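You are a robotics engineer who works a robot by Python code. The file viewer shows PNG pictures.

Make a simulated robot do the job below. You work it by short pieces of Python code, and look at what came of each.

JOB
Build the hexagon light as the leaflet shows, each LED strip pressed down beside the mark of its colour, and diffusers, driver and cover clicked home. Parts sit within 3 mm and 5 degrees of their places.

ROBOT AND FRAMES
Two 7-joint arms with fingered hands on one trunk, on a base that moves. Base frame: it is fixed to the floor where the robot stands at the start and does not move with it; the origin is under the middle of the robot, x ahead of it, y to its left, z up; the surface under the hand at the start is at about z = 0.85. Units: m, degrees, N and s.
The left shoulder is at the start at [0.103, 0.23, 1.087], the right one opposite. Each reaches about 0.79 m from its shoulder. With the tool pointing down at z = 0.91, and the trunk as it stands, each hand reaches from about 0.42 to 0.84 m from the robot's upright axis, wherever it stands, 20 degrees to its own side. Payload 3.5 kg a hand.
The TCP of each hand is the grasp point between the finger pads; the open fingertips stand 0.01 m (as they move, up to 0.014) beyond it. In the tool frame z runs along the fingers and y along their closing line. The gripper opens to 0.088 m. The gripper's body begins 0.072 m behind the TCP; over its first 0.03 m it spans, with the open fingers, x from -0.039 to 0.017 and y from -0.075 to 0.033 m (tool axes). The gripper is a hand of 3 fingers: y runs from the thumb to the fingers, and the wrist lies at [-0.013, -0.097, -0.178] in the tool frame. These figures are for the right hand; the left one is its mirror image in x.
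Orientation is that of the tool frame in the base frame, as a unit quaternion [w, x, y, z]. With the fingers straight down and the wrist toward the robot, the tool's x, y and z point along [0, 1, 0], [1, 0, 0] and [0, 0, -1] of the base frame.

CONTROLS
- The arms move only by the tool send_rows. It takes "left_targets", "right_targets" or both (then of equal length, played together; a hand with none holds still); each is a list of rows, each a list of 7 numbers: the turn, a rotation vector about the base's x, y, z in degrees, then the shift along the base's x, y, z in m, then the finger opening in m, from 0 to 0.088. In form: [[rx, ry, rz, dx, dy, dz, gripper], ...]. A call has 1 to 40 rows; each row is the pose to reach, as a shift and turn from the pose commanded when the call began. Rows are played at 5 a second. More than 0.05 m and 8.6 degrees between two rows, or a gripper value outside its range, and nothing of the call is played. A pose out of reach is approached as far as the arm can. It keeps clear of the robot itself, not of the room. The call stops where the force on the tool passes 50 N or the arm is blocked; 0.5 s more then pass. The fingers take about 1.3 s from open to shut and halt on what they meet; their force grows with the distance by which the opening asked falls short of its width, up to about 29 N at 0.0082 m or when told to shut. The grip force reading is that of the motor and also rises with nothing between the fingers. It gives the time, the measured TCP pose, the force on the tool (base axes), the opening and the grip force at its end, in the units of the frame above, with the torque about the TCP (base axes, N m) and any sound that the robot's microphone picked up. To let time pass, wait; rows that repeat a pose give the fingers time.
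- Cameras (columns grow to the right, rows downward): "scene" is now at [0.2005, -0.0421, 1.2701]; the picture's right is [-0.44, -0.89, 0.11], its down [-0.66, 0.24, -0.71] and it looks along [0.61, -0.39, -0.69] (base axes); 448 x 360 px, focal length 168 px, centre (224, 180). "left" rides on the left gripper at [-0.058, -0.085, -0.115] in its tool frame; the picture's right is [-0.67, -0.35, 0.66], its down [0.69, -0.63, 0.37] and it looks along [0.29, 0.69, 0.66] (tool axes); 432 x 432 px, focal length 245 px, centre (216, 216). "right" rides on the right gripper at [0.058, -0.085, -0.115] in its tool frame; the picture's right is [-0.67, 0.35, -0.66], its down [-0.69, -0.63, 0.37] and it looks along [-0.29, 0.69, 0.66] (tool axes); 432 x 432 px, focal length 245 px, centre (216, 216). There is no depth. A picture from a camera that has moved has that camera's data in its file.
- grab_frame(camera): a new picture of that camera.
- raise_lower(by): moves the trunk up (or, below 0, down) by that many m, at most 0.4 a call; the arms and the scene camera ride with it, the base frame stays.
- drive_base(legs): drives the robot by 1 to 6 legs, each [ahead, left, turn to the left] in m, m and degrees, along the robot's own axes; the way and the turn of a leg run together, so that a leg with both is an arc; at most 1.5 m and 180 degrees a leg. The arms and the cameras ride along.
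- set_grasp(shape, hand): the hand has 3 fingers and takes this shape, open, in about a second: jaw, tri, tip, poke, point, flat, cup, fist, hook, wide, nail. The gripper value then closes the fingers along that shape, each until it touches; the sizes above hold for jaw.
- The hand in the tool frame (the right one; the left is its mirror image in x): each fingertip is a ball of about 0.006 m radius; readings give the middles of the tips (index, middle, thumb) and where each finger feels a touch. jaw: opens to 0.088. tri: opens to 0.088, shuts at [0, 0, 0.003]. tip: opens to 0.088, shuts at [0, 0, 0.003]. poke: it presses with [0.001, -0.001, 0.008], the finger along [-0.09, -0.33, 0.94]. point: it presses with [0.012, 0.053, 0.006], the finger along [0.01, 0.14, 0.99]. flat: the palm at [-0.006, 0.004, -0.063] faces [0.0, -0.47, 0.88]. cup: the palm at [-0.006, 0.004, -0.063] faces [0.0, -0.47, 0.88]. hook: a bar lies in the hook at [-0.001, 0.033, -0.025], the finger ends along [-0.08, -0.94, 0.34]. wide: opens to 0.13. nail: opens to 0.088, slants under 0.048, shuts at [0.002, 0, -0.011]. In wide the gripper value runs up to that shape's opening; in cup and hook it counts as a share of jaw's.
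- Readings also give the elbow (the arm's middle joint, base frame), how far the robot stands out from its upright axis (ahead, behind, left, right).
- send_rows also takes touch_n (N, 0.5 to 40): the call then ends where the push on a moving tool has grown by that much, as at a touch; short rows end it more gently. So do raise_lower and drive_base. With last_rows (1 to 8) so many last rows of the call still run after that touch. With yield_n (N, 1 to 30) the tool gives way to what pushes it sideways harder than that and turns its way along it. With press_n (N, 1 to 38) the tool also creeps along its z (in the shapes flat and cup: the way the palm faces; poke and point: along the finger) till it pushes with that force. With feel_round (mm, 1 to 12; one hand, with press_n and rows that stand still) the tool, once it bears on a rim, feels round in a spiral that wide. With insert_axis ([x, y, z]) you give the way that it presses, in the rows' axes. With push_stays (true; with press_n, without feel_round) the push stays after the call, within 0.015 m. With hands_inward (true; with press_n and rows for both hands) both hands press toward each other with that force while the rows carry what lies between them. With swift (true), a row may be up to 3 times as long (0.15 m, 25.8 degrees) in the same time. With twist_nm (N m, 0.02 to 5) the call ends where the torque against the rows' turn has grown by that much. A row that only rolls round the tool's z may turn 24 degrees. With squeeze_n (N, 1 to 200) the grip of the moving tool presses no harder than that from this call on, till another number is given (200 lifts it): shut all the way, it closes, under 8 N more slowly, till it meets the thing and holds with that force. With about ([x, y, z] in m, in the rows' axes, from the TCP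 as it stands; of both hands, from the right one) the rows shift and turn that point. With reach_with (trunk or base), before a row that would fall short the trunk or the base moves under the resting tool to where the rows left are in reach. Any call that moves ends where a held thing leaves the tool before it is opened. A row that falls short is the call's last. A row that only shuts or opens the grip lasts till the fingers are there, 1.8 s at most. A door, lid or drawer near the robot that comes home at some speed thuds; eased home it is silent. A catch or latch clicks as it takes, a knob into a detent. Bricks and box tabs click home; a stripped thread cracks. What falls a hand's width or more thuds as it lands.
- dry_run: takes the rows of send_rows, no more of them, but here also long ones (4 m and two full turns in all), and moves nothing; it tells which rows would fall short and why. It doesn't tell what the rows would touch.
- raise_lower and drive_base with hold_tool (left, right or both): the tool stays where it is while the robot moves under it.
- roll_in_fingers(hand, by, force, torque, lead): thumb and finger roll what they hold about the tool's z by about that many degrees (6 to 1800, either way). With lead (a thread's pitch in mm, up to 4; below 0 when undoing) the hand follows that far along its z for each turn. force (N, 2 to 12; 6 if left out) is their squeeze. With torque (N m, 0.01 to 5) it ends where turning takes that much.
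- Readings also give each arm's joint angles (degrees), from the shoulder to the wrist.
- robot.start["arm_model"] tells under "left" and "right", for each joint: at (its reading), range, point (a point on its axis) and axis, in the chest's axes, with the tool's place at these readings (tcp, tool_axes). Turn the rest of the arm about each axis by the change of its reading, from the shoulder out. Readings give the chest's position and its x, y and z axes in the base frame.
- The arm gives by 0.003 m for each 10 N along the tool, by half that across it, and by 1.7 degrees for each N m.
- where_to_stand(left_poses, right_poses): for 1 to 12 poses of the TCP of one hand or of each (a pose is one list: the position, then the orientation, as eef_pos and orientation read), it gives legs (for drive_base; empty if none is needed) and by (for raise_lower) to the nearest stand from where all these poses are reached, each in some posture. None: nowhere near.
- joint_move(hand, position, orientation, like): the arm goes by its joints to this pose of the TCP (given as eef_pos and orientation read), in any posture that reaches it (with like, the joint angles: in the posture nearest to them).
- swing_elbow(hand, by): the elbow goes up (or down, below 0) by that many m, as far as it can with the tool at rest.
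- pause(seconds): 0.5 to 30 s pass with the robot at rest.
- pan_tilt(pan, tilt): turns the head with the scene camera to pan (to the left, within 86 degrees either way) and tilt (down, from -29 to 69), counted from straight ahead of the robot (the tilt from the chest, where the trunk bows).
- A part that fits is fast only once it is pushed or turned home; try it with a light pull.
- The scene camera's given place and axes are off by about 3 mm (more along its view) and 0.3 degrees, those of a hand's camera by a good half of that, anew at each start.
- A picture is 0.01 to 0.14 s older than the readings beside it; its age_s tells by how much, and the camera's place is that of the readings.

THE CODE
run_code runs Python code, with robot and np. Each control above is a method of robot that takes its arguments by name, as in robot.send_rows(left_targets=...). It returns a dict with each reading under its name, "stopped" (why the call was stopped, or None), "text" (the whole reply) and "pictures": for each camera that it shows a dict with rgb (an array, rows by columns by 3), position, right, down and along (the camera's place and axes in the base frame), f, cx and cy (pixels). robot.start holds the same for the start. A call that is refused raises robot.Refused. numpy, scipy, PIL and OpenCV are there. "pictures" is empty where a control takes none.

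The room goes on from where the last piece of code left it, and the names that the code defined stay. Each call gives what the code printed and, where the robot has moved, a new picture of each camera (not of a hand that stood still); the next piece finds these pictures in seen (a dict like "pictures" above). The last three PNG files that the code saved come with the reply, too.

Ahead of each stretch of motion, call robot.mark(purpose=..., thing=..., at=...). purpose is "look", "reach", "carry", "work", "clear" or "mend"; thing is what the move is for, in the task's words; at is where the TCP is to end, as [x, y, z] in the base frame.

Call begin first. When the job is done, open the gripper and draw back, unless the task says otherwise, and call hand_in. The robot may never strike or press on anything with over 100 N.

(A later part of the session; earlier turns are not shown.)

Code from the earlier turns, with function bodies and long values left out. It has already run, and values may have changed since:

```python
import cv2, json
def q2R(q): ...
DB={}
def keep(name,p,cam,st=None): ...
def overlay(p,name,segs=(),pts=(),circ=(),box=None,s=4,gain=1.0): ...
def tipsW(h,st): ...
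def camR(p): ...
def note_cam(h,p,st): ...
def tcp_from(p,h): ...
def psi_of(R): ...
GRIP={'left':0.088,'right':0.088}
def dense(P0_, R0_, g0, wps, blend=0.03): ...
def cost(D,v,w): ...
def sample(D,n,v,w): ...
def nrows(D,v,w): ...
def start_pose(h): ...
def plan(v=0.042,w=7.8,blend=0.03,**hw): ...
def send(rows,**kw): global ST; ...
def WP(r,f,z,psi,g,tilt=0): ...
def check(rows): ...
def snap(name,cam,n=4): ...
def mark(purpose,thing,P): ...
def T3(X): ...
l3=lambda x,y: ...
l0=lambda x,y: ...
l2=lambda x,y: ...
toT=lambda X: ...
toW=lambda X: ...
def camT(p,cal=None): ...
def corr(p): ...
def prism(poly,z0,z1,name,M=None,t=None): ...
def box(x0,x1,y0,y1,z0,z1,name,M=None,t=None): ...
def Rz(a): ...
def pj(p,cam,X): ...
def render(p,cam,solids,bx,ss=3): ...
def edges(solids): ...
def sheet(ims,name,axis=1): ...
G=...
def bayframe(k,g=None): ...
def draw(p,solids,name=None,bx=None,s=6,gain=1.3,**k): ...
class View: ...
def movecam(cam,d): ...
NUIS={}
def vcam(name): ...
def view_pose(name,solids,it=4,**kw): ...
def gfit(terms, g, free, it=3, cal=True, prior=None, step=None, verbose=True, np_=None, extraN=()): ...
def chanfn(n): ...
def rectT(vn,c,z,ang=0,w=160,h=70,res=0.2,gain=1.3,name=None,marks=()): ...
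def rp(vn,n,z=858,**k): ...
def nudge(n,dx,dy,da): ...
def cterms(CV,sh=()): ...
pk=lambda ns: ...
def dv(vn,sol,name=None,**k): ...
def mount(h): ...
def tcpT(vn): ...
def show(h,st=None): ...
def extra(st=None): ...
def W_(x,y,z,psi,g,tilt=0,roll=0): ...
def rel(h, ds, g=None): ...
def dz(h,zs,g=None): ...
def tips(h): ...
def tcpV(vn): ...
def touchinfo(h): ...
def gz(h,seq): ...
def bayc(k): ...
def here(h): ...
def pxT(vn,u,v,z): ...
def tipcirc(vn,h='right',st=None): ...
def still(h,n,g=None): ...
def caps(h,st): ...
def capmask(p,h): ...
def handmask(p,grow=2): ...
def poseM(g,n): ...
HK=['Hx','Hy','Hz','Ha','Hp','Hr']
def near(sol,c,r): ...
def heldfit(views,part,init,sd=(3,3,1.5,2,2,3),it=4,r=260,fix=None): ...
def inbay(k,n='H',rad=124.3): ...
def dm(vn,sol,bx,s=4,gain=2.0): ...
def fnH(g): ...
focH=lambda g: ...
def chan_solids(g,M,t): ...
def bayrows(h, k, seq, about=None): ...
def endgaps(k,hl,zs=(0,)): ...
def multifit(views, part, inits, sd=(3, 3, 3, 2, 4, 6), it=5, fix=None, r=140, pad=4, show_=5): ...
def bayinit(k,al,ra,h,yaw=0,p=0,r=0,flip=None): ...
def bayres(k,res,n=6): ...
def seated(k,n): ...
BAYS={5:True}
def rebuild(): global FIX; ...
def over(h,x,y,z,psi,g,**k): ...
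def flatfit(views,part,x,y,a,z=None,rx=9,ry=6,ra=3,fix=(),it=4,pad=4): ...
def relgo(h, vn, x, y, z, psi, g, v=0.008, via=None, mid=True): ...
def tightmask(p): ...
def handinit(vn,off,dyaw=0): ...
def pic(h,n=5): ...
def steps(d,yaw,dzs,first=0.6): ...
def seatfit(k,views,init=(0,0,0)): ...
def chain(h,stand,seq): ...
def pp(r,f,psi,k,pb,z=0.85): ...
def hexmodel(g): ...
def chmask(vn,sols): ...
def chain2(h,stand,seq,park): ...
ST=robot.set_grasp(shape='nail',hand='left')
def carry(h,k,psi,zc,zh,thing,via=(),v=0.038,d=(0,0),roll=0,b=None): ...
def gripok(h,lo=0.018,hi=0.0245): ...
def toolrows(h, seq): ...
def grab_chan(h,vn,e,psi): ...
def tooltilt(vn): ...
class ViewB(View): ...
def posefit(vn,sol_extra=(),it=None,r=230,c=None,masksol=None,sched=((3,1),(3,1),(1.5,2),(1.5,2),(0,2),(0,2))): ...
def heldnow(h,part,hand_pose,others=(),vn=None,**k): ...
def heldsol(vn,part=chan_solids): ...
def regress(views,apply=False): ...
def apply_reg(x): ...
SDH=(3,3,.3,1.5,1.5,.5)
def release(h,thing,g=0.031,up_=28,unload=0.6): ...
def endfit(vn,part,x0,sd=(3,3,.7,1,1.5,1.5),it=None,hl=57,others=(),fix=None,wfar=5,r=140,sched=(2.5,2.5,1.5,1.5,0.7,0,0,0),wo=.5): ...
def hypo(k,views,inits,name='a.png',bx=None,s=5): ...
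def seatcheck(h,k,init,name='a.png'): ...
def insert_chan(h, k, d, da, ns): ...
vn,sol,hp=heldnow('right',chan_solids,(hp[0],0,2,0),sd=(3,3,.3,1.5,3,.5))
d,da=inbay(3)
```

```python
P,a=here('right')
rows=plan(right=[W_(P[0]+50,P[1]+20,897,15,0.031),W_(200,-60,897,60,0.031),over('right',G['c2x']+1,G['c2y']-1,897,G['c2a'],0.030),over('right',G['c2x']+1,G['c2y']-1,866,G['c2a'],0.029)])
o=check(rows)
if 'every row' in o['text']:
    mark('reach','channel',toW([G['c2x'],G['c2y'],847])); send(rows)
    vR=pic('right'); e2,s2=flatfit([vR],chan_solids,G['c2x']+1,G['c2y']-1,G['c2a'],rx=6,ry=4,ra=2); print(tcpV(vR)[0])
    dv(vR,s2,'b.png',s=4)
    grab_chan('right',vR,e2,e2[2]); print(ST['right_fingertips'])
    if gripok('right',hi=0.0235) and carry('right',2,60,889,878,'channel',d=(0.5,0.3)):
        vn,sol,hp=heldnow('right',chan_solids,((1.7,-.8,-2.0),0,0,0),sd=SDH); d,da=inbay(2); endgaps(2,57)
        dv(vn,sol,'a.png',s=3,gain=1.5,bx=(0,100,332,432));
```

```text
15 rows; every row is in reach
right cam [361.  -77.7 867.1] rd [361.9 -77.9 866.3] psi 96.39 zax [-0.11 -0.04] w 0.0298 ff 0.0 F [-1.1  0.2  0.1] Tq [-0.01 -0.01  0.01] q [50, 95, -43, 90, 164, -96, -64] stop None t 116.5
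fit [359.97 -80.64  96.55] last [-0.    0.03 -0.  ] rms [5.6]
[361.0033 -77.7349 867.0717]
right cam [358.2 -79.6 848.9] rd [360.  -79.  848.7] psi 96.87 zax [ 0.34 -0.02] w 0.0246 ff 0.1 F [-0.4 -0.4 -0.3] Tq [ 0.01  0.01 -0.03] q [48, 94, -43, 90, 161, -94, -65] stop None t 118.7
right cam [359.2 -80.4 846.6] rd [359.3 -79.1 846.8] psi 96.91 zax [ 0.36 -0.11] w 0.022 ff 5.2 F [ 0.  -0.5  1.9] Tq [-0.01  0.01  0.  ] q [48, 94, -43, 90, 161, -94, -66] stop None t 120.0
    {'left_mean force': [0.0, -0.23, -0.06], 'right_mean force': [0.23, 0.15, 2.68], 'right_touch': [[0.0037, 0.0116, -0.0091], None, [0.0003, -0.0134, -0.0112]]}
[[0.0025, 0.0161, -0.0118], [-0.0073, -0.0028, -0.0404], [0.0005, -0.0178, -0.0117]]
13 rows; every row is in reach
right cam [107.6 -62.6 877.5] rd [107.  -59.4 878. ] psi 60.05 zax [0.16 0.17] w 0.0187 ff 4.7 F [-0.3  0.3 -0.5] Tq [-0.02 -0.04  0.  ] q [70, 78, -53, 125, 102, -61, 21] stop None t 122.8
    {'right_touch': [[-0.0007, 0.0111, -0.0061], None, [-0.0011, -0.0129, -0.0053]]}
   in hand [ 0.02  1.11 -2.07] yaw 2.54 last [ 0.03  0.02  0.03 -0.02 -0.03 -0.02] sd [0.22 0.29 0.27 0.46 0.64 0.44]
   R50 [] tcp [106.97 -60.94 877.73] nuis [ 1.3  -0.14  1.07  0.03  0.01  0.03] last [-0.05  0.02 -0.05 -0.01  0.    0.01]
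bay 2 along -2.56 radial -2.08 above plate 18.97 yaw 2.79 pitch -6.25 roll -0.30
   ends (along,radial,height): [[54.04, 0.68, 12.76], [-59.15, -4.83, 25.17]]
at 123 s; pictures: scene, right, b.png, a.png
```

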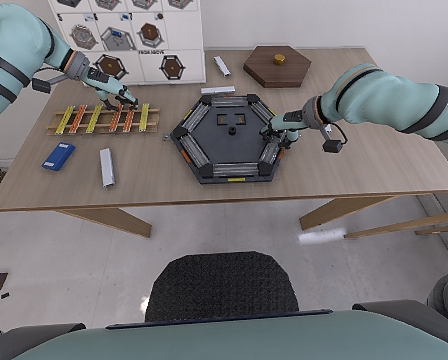

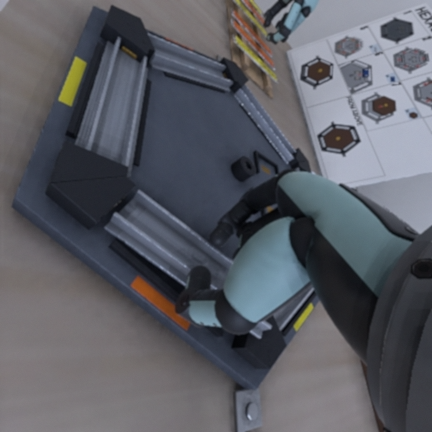

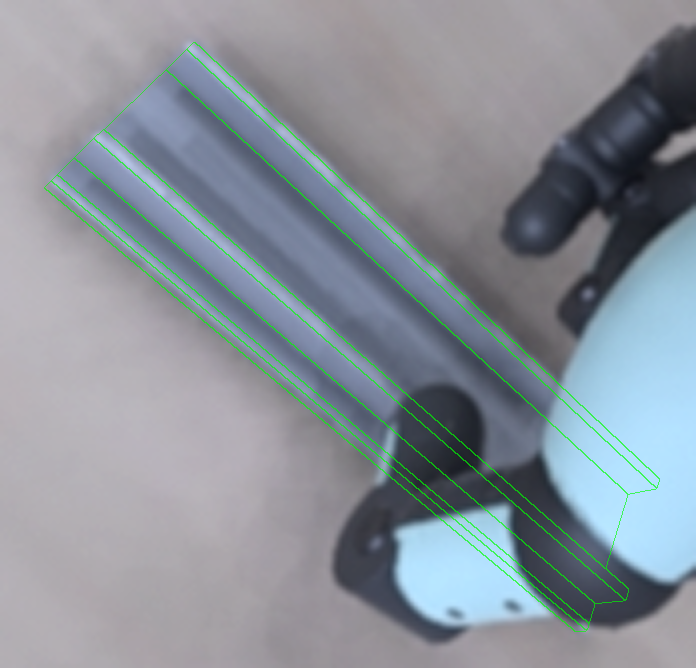

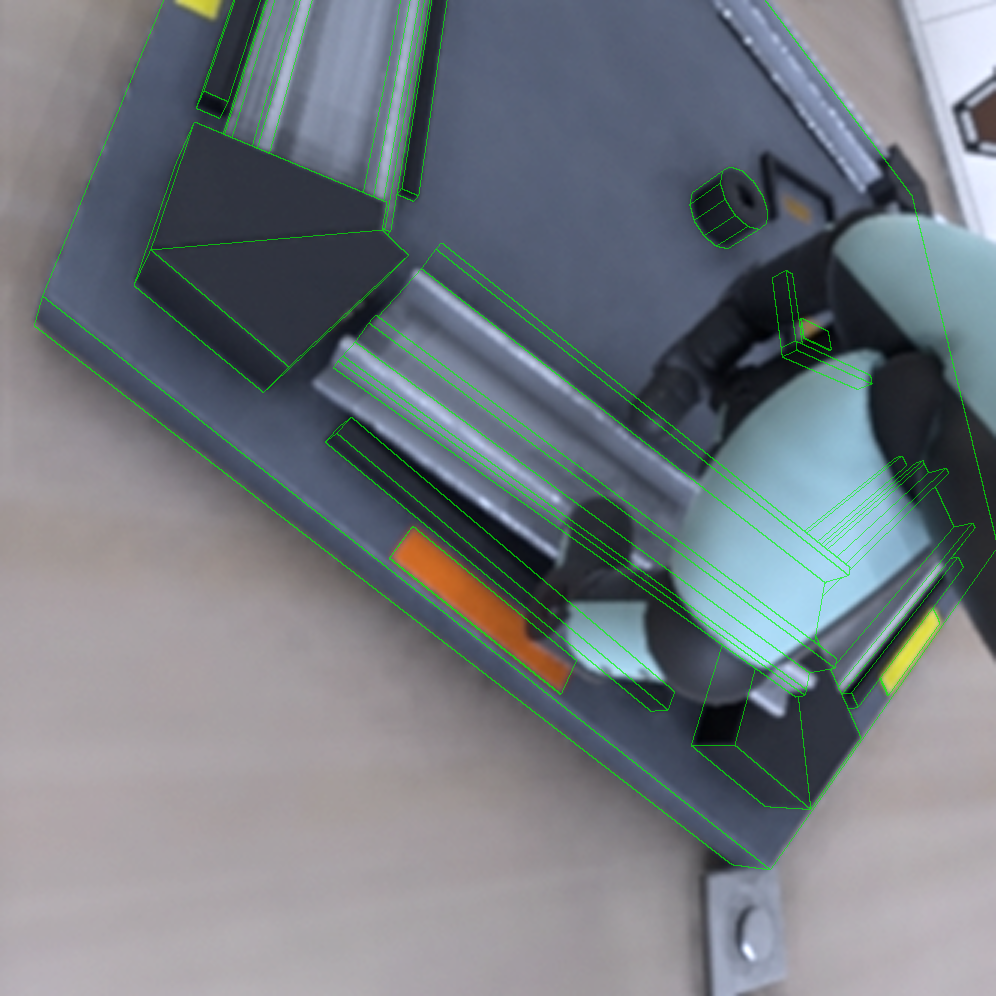

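```python
import inspect
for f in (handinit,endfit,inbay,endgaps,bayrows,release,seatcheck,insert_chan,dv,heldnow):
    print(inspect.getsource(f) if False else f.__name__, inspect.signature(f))
x0=handinit('R50',(1,-.5,3),0); x0[4]=-7
print(x0)
r=endfit('R50',chan_solids,x0,sd=(3,3,3,2,4,1)); print(r)
inbay(2); endgaps(2,57)
```

```text
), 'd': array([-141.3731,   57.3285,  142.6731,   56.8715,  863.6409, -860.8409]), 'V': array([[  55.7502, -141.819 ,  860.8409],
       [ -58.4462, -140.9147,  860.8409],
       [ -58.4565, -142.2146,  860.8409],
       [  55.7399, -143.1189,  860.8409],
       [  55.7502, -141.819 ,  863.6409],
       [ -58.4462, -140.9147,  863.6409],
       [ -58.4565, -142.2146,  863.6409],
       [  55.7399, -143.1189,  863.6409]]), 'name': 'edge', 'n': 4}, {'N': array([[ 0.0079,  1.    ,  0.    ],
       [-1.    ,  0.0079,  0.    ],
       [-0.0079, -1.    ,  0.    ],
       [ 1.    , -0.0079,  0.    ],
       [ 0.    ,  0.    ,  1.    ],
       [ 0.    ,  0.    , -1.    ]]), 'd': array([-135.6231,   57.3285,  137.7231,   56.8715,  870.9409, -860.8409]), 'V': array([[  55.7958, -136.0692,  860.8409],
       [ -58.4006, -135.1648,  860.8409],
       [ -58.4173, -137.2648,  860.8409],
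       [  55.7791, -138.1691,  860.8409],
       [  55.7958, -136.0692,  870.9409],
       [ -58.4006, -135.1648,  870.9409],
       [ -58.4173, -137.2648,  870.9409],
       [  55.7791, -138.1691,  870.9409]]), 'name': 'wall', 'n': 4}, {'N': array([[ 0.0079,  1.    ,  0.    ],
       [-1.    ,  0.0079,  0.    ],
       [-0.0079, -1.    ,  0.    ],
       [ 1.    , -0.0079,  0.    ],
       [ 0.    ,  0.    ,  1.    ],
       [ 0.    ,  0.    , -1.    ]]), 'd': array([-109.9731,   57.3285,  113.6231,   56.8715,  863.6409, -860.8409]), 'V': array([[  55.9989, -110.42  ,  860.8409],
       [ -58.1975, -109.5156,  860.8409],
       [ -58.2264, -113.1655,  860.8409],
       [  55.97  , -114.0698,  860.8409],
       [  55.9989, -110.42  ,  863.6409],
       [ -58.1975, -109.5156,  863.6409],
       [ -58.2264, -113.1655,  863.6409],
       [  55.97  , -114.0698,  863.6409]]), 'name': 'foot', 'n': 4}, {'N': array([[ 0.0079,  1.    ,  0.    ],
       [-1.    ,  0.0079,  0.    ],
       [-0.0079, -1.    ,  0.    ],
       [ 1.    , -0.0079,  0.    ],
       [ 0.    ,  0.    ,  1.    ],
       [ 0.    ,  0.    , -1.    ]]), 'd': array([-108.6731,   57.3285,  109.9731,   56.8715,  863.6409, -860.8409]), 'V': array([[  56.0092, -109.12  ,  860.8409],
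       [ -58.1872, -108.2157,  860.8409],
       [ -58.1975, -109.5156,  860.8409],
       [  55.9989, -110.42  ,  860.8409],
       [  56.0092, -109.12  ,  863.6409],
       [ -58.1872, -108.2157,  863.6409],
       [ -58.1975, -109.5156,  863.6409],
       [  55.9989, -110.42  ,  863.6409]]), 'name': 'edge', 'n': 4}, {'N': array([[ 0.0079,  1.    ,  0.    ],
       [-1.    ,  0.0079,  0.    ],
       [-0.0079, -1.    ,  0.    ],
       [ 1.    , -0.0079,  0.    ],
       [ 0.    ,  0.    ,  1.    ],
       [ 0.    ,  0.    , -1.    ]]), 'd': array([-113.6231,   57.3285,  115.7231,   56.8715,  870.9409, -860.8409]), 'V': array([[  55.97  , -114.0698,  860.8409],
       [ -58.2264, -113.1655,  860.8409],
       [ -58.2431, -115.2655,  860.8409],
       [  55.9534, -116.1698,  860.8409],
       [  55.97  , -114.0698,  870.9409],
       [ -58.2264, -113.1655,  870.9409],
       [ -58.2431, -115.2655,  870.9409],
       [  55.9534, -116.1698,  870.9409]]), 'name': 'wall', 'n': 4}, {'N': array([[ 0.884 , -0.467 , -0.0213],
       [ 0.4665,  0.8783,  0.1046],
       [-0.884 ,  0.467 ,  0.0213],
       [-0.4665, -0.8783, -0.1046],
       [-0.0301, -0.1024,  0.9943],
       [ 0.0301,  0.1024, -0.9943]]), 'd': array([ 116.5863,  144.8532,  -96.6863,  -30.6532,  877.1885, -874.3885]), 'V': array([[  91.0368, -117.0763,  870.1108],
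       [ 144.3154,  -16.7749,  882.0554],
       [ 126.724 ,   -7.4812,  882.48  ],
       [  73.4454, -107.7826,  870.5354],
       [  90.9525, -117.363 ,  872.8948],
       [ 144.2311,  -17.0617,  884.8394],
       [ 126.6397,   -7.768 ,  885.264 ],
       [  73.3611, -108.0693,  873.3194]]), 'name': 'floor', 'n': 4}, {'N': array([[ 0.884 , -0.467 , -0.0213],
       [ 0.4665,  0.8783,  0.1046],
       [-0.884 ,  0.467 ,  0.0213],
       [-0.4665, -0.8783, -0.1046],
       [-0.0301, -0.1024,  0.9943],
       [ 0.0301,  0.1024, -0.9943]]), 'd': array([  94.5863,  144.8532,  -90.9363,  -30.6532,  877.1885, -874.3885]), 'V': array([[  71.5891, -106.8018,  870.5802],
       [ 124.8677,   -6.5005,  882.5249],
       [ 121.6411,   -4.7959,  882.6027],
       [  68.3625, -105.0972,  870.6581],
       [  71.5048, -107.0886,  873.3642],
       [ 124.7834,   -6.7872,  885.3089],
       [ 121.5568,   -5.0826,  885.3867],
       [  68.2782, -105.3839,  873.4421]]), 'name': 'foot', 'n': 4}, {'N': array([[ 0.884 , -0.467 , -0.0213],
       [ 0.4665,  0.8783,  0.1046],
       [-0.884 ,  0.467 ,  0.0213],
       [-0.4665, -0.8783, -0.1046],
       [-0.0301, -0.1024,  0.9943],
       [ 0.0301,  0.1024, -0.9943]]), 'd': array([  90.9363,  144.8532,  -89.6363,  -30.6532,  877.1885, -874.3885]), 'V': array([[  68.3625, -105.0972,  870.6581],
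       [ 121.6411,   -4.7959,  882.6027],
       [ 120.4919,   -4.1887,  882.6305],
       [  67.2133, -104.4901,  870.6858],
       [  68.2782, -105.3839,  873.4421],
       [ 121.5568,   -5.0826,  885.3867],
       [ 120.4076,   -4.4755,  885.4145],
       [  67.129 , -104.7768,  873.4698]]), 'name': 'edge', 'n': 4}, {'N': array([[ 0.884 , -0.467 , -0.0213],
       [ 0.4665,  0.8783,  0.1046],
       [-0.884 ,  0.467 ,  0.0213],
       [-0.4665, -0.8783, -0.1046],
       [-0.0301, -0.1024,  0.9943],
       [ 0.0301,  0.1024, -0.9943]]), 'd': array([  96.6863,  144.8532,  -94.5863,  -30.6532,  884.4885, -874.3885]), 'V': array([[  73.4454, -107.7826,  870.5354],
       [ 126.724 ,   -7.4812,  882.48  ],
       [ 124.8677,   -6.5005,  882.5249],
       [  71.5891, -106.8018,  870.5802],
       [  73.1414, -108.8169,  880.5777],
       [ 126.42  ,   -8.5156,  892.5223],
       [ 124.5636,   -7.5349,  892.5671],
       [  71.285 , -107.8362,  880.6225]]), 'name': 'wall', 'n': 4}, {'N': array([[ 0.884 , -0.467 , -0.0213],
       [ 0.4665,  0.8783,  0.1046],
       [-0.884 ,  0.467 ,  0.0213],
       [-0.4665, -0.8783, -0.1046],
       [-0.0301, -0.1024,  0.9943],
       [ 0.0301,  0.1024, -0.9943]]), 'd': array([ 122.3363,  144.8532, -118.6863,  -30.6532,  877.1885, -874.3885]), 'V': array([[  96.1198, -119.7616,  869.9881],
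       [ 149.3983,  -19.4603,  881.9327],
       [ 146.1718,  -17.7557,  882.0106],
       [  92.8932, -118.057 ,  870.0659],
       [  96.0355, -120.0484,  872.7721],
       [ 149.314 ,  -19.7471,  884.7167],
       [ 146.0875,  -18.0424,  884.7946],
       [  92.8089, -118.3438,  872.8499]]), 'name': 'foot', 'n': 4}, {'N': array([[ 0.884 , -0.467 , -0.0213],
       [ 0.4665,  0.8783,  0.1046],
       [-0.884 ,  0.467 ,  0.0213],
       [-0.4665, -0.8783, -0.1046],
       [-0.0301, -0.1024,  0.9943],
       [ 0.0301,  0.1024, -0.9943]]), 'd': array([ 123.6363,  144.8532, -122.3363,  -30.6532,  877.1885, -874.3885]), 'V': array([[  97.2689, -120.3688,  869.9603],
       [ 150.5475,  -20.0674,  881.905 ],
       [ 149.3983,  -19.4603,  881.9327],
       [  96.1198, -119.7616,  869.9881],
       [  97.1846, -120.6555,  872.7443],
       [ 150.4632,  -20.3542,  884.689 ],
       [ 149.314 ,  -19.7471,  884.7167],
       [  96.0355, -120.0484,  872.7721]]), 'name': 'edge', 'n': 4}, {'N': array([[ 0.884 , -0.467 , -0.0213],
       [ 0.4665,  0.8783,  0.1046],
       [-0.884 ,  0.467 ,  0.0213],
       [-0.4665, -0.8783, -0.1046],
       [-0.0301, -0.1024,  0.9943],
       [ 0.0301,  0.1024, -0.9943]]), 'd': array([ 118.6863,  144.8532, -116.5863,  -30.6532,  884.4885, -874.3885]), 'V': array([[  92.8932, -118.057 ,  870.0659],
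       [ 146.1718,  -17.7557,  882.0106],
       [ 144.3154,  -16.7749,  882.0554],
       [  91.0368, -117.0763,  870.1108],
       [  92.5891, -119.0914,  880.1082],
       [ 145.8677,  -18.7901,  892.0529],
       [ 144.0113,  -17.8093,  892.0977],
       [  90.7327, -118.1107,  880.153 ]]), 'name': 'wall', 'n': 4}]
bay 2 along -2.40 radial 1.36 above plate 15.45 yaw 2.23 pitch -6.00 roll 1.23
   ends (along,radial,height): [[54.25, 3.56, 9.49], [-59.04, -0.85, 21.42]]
at 123 s; pictures: none, as the robot has not moved
```

```python
sol=chan_solids(G,*poseM(G,'H'))
bx=(70,150,295,400)
sheet([dv('R50',sol,s=4,gain=1.7,bx=bx,plain=True),dv('R50',sol,s=4,gain=1.7,bx=bx)],'a.png')
print(here('right'), GRIP)
```

```text
(array([107.6205, -62.5192, 877.4949]), np.float64(60.05026174697127)) {'left': 0.029, 'right': 0.0}
at 123 s; pictures: a.png
```

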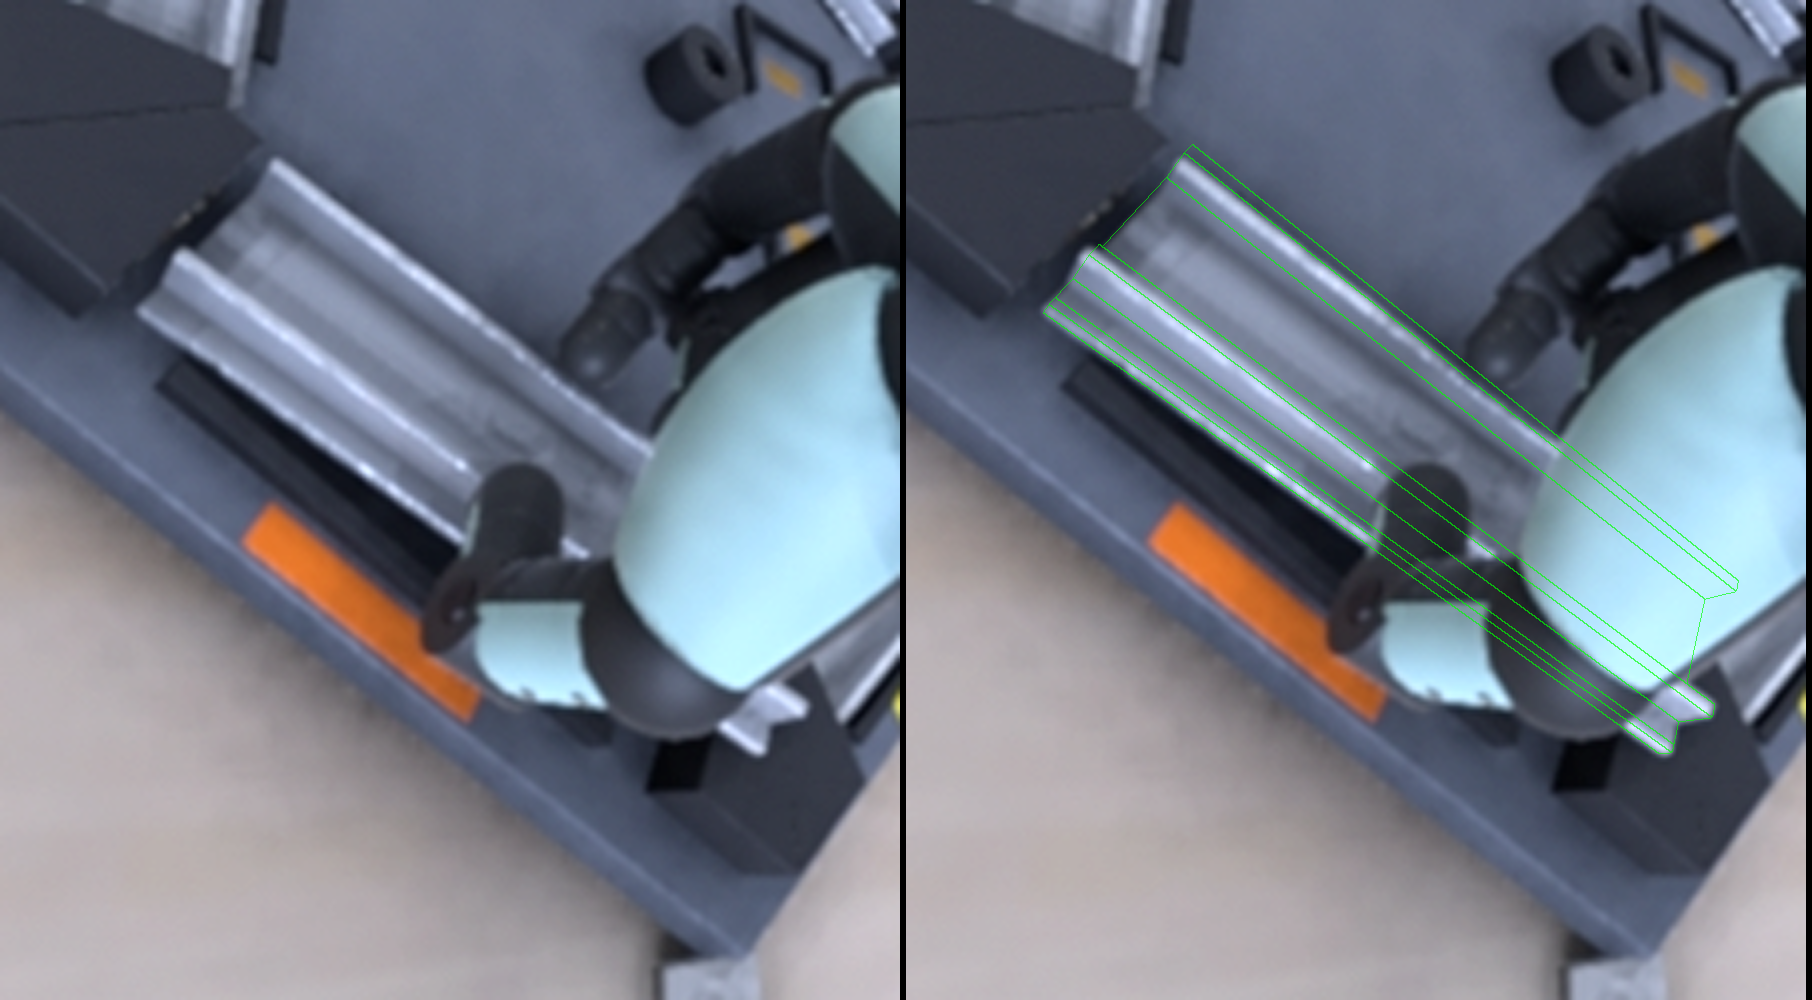

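```python
P,a=here('right'); mark('carry','channel',toW([P[0]+1,P[1]-2,P[2]-12]))
seq=[(1.3,-0.5,-0.5,-1.2),(2.4,-0.9,-2,-2.2),(2.4,-0.9,-5,-2.2),(2.4,-0.9,-8,-2.2),(2.4,-0.9,-10.5,-2.2),(2.4,-0.9,-12,-2.2)]
send(bayrows('right',2,seq),touch_n=6)
vn=pic('right'); print(vn)
x0=bayinit(2,0,0.5,3.5,0); print(x0)
```

```text
right cam [103.9 -63.8 872.2] rd [102.9 -62.2 873.1] psi 57.44 zax [0.01 0.01] w 0.006 ff 0.1 F [0.5 0.6 0.3] Tq [ 0.02 -0.05 -0.04] q [70, 78, -54, 127, 98, -61, 26] stop stopped in row 5 (right hand): the held thing left the tool; the commanded pose is now the measured one t 124.1
    {'stopped in row 5 (right hand)': 'the held thing left the tool; the commanded pose is now the measured one'}
R51
[np.float64(106.9343824600673), np.float64(-63.921252233970954), np.float64(864.3409370272162), np.float64(-120.20202184035615), 0, 0]
at 124 s; pictures: scene, right
```

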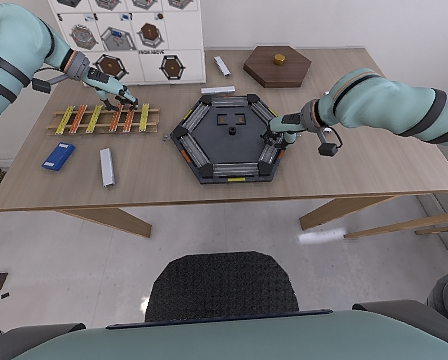

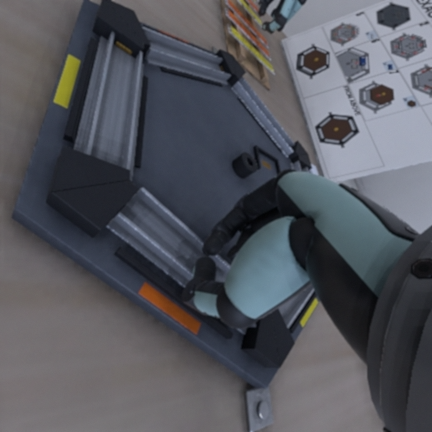

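```python
gg=dict(G); x0=bayinit(2,0,0.5,0,0); gg.update(zip(HK,x0)); s0=chan_solids(gg,*poseM(gg,'H')); posefit('R51',s0)
sol=endfit('R51',chan_solids,x0,sd=(3,3,2,2,2,1)); _=inbay(2); endgaps(2,57)
bx=(70,150,295,400)
sheet([dv('R51',sol,s=4,gain=1.7,bx=bx,plain=True),dv('R51',sol,s=4,gain=1.7,bx=bx)],'a.png')
```

```text
in hand [ 0.13  0.5  11.9 ] yaw 2.34 last [-0.1  -0.23 -0.14  0.1  -0.17  0.46] sd [0.35 0.3  0.43 0.5  0.69 0.49]
bay 2 along 0.61 radial -2.67 above plate 0.63 yaw -0.06 pitch 0.12 roll -0.48
   ends (along,radial,height): [[-56.39, -2.61, 0.75], [57.61, -2.73, 0.51]]
at 124 s; pictures: a.png
```

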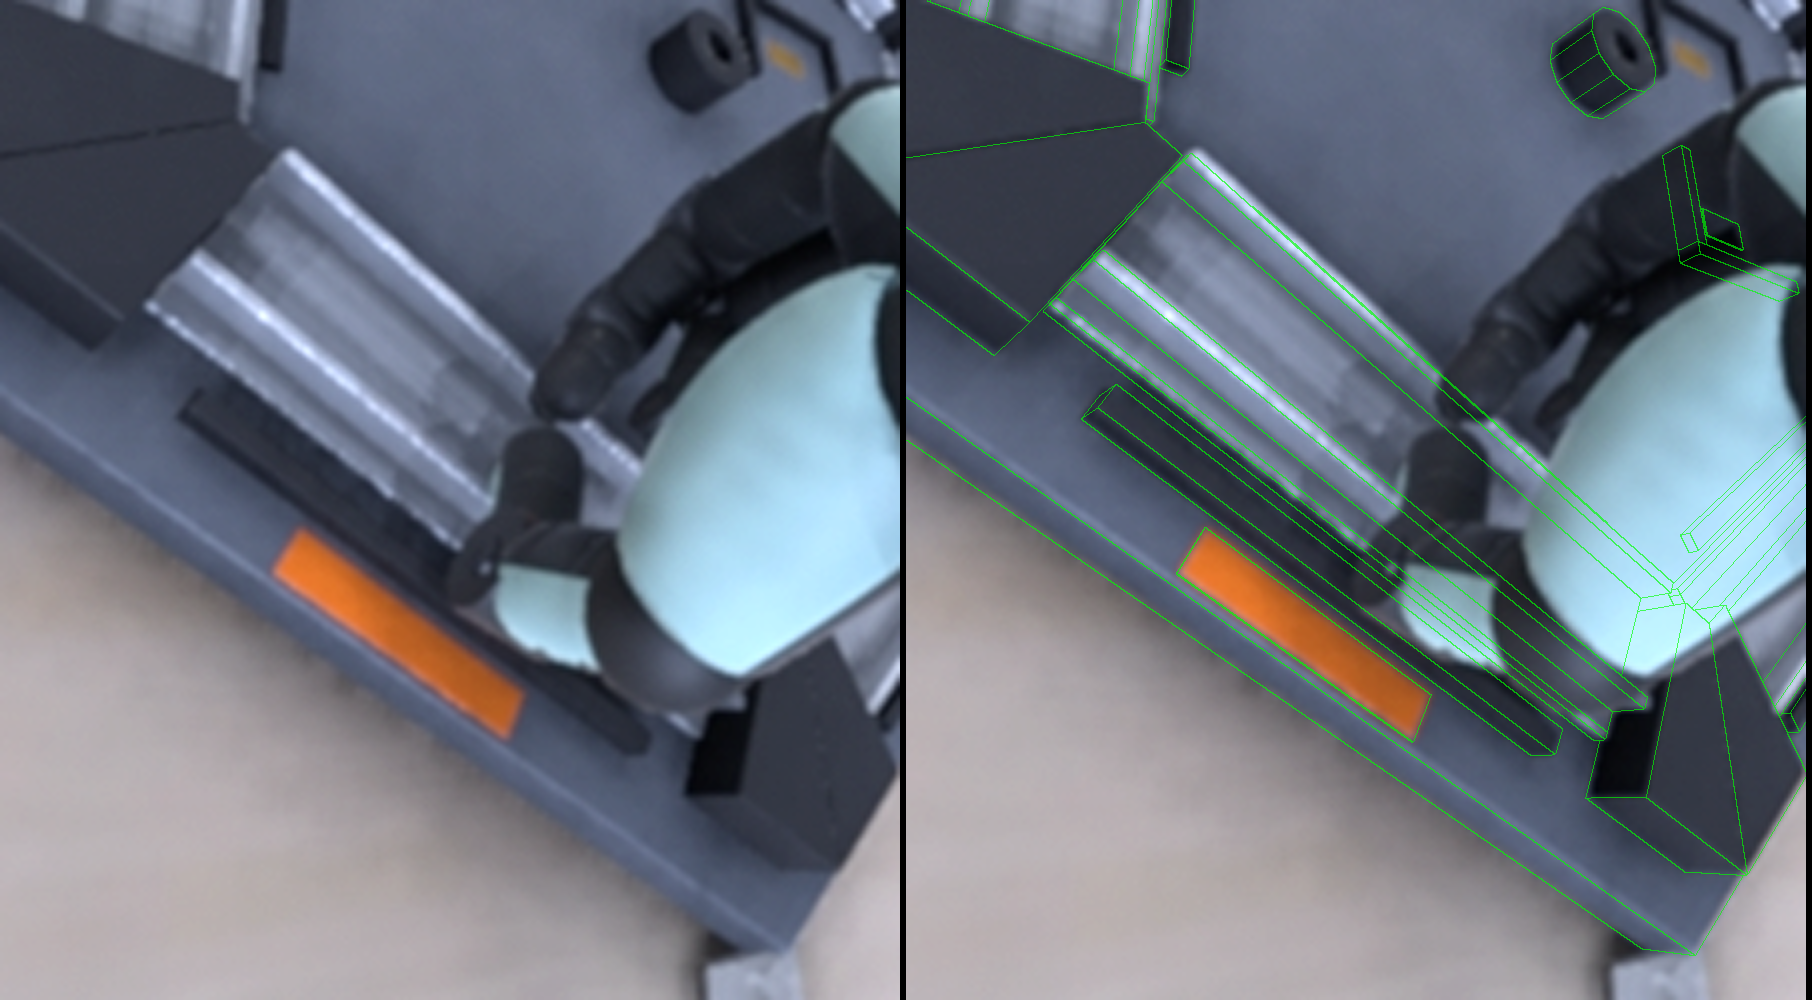

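```python
P,a=here('right'); mark('mend','channel',toW([P[0]+2.5,P[1]-1.4,P[2]-7.5]))
seq=[(0,0,0,0,0.030),(0,0,-4,1,0.030),(0,0,-7.5,2,0.030),(0,1.5,-7.5,2,0.026),(0,3.0,-7.5,2,0.022),(0,3.0,-7.5,2,0.022)]
send(bayrows('right',2,seq),touch_n=6)
vn=pic('right')
gg=dict(G); x0=bayinit(2,0,0.0,0,0); gg.update(zip(HK,x0)); s0=chan_solids(gg,*poseM(gg,'H')); posefit(vn,s0)
sol=endfit(vn,chan_solids,x0,sd=(3,3,1,2,1,2)); _=inbay(2); endgaps(2,57)
bx=(70,150,295,400)
sheet([dv(vn,sol,s=4,gain=1.7,bx=bx,plain=True),dv(vn,sol,s=4,gain=1.7,bx=bx)],'a.png')
```

```text
right cam [106.7 -64.3 865.1] rd [105.4 -63.4 866. ] psi 59.31 zax [ 0.07 -0.12] w 0.0221 ff 0.0 F [0.2 0.2 0.9] Tq [-0.05  0.03 -0.03] q [68, 78, -54, 126, 99, -60, 22] stop None t 126.3
   in hand [-0.59 -0.54  4.97] yaw 0.39 last [-0.01 -0.01  0.   -0.02  0.02  0.02] sd [0.16 0.22 0.21 0.22 0.33 0.4 ]
bay 2 along -0.70 radial 0.68 above plate 0.05 yaw -0.17 pitch 0.41 roll -1.30
   ends (along,radial,height): [[-57.7, 0.84, 0.46], [56.3, 0.51, -0.36]]
at 126 s; pictures: scene, right, a.png
```

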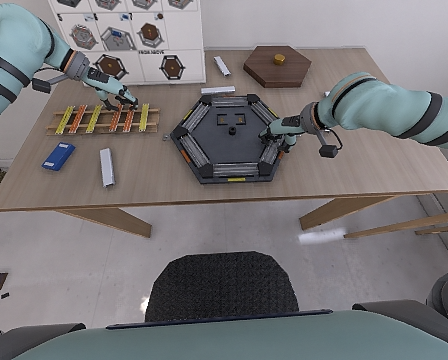

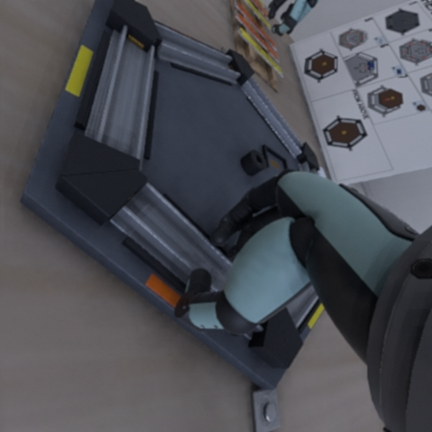

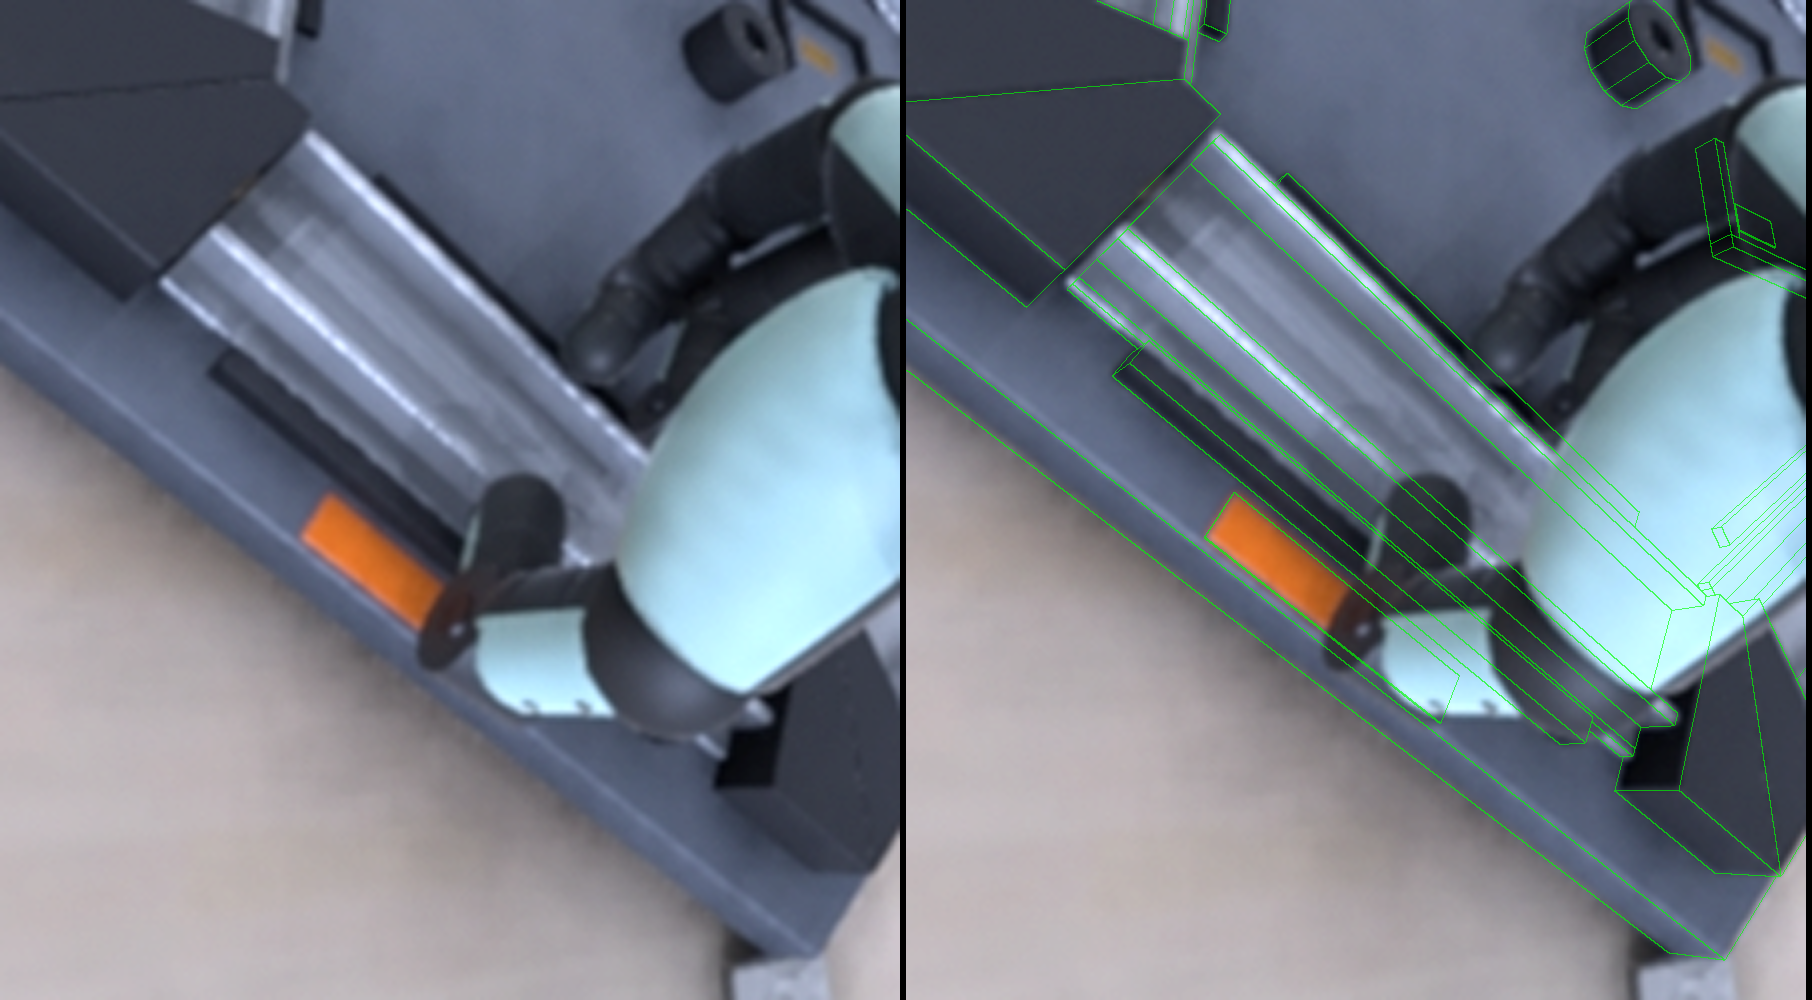

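```python
G['b2x'],G['b2y'],G['b2a']=-0.7,0.68,-0.17; BAYS[2]=True; rebuild()
vl=pic('left'); print(vl, tcpV(vl)[0])
from PIL import Image
im=DB[vl]['rgb']; Image.fromarray(cv2.resize(np.clip(im*1.5,0,255).astype(np.uint8),None,fx=4,fy=4,interpolation=cv2.INTER_CUBIC)).save('a.png')
```

```text
L53 [-306.6178   69.4207  885.6766]
at 126 s; pictures: a.png
```

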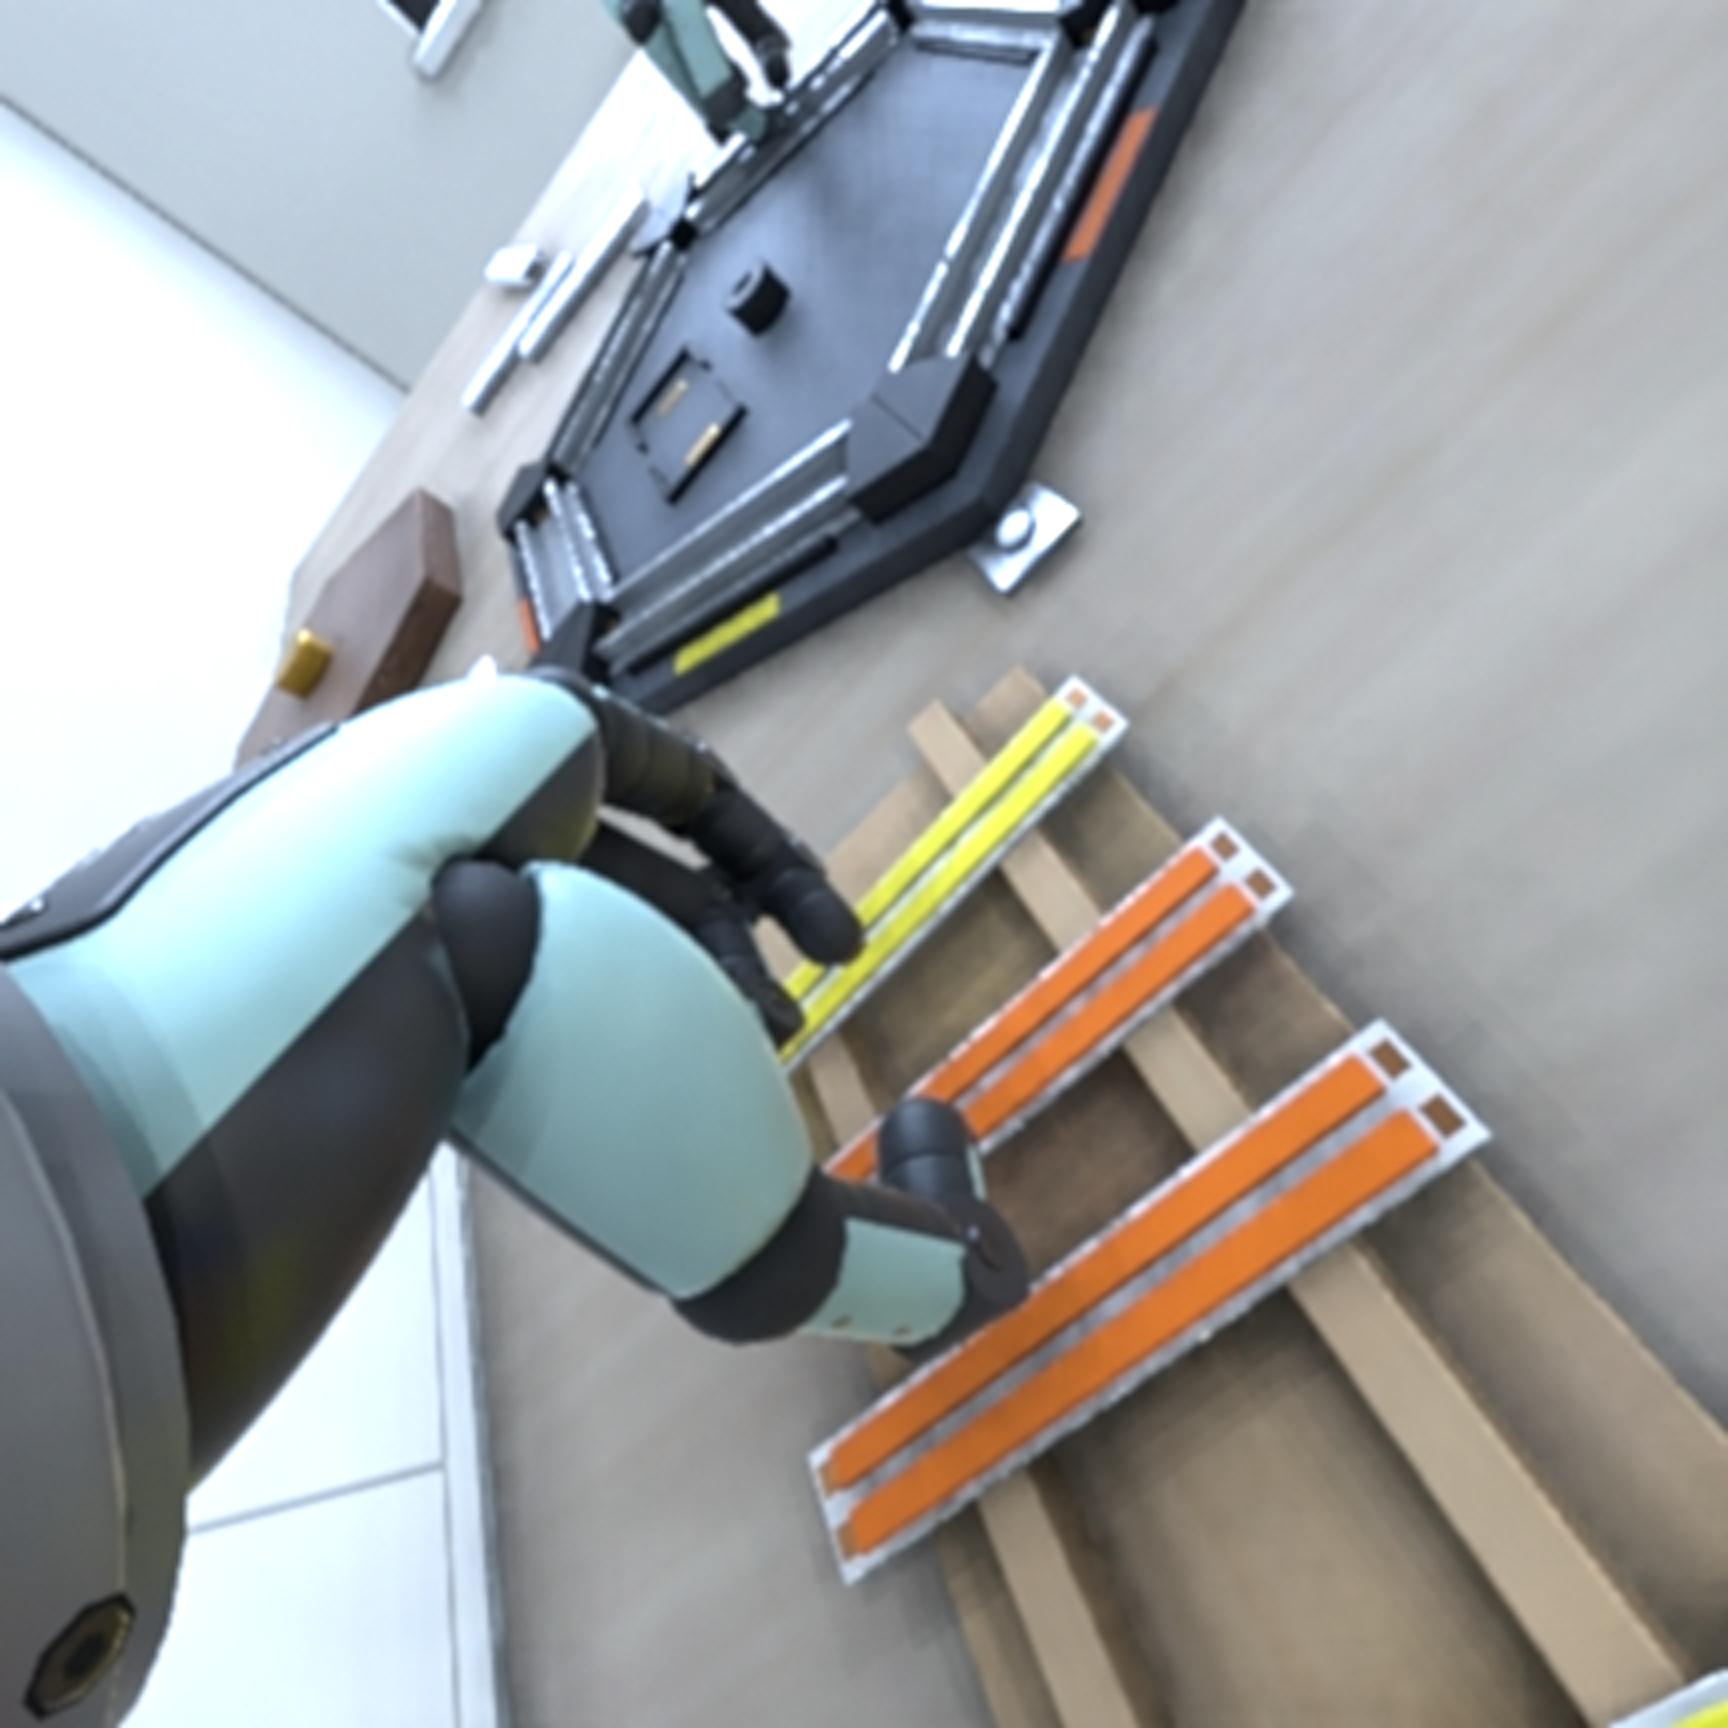

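```python
print([ (k, tcpV(k)[0].round(0).tolist()) for k in DB if k[0]=='L'])
print({k:round(float(v),2) for k,v in G.items() if k.startswith('c_')})
posefit('L53',c=np.array([-80,30,865.]),r=300); print(NUIS['L53'].round(2))
ims=[rectT('L53',(x,69),866,90,w=140,h=36,res=0.1,gain=1.4) for x in (-265,-308.5,-350)]
sheet(ims,'a.png',axis=0)
```

```text
[('L0', [-253.0, -107.0, 1141.0]), ('L2', [-40.0, 77.0, 1141.0]), ('L3', [-257.0, 50.0, 991.0]), ('L7', [-256.0, 49.0, 992.0]), ('L8', [-257.0, 51.0, 991.0]), ('L10', [-257.0, 50.0, 990.0]), ('L12', [-258.0, 50.0, 991.0]), ('L13', [-258.0, 50.0, 991.0]), ('L14', [-258.0, 50.0, 990.0]), ('L15', [-258.0, 50.0, 990.0]), ('L16', [-259.0, 50.0, 991.0]), ('L19', [-258.0, 50.0, 991.0]), ('L30', [-310.0, -91.0, 991.0]), ('L32', [-260.0, -68.0, 867.0]), ('L38', [-260.0, -68.0, 867.0]), ('L39', [-111.0, -61.0, 873.0]), ('L40', [-110.0, -60.0, 867.0]), ('L41', [-109.0, -61.0, 863.0]), ('L42', [-109.0, -61.0, 889.0]), ('L53', [-307.0, 69.0, 886.0])]
{'c_hl': 57.1, 'c_fw': 17.0, 'c_ft': 2.8, 'c_wi': 9.95, 'c_wo': 12.05, 'c_wh': 10.1}
[-0.67  0.52 -0.72  0.01 -0.05  0.05]
at 126 s; pictures: a.png
```

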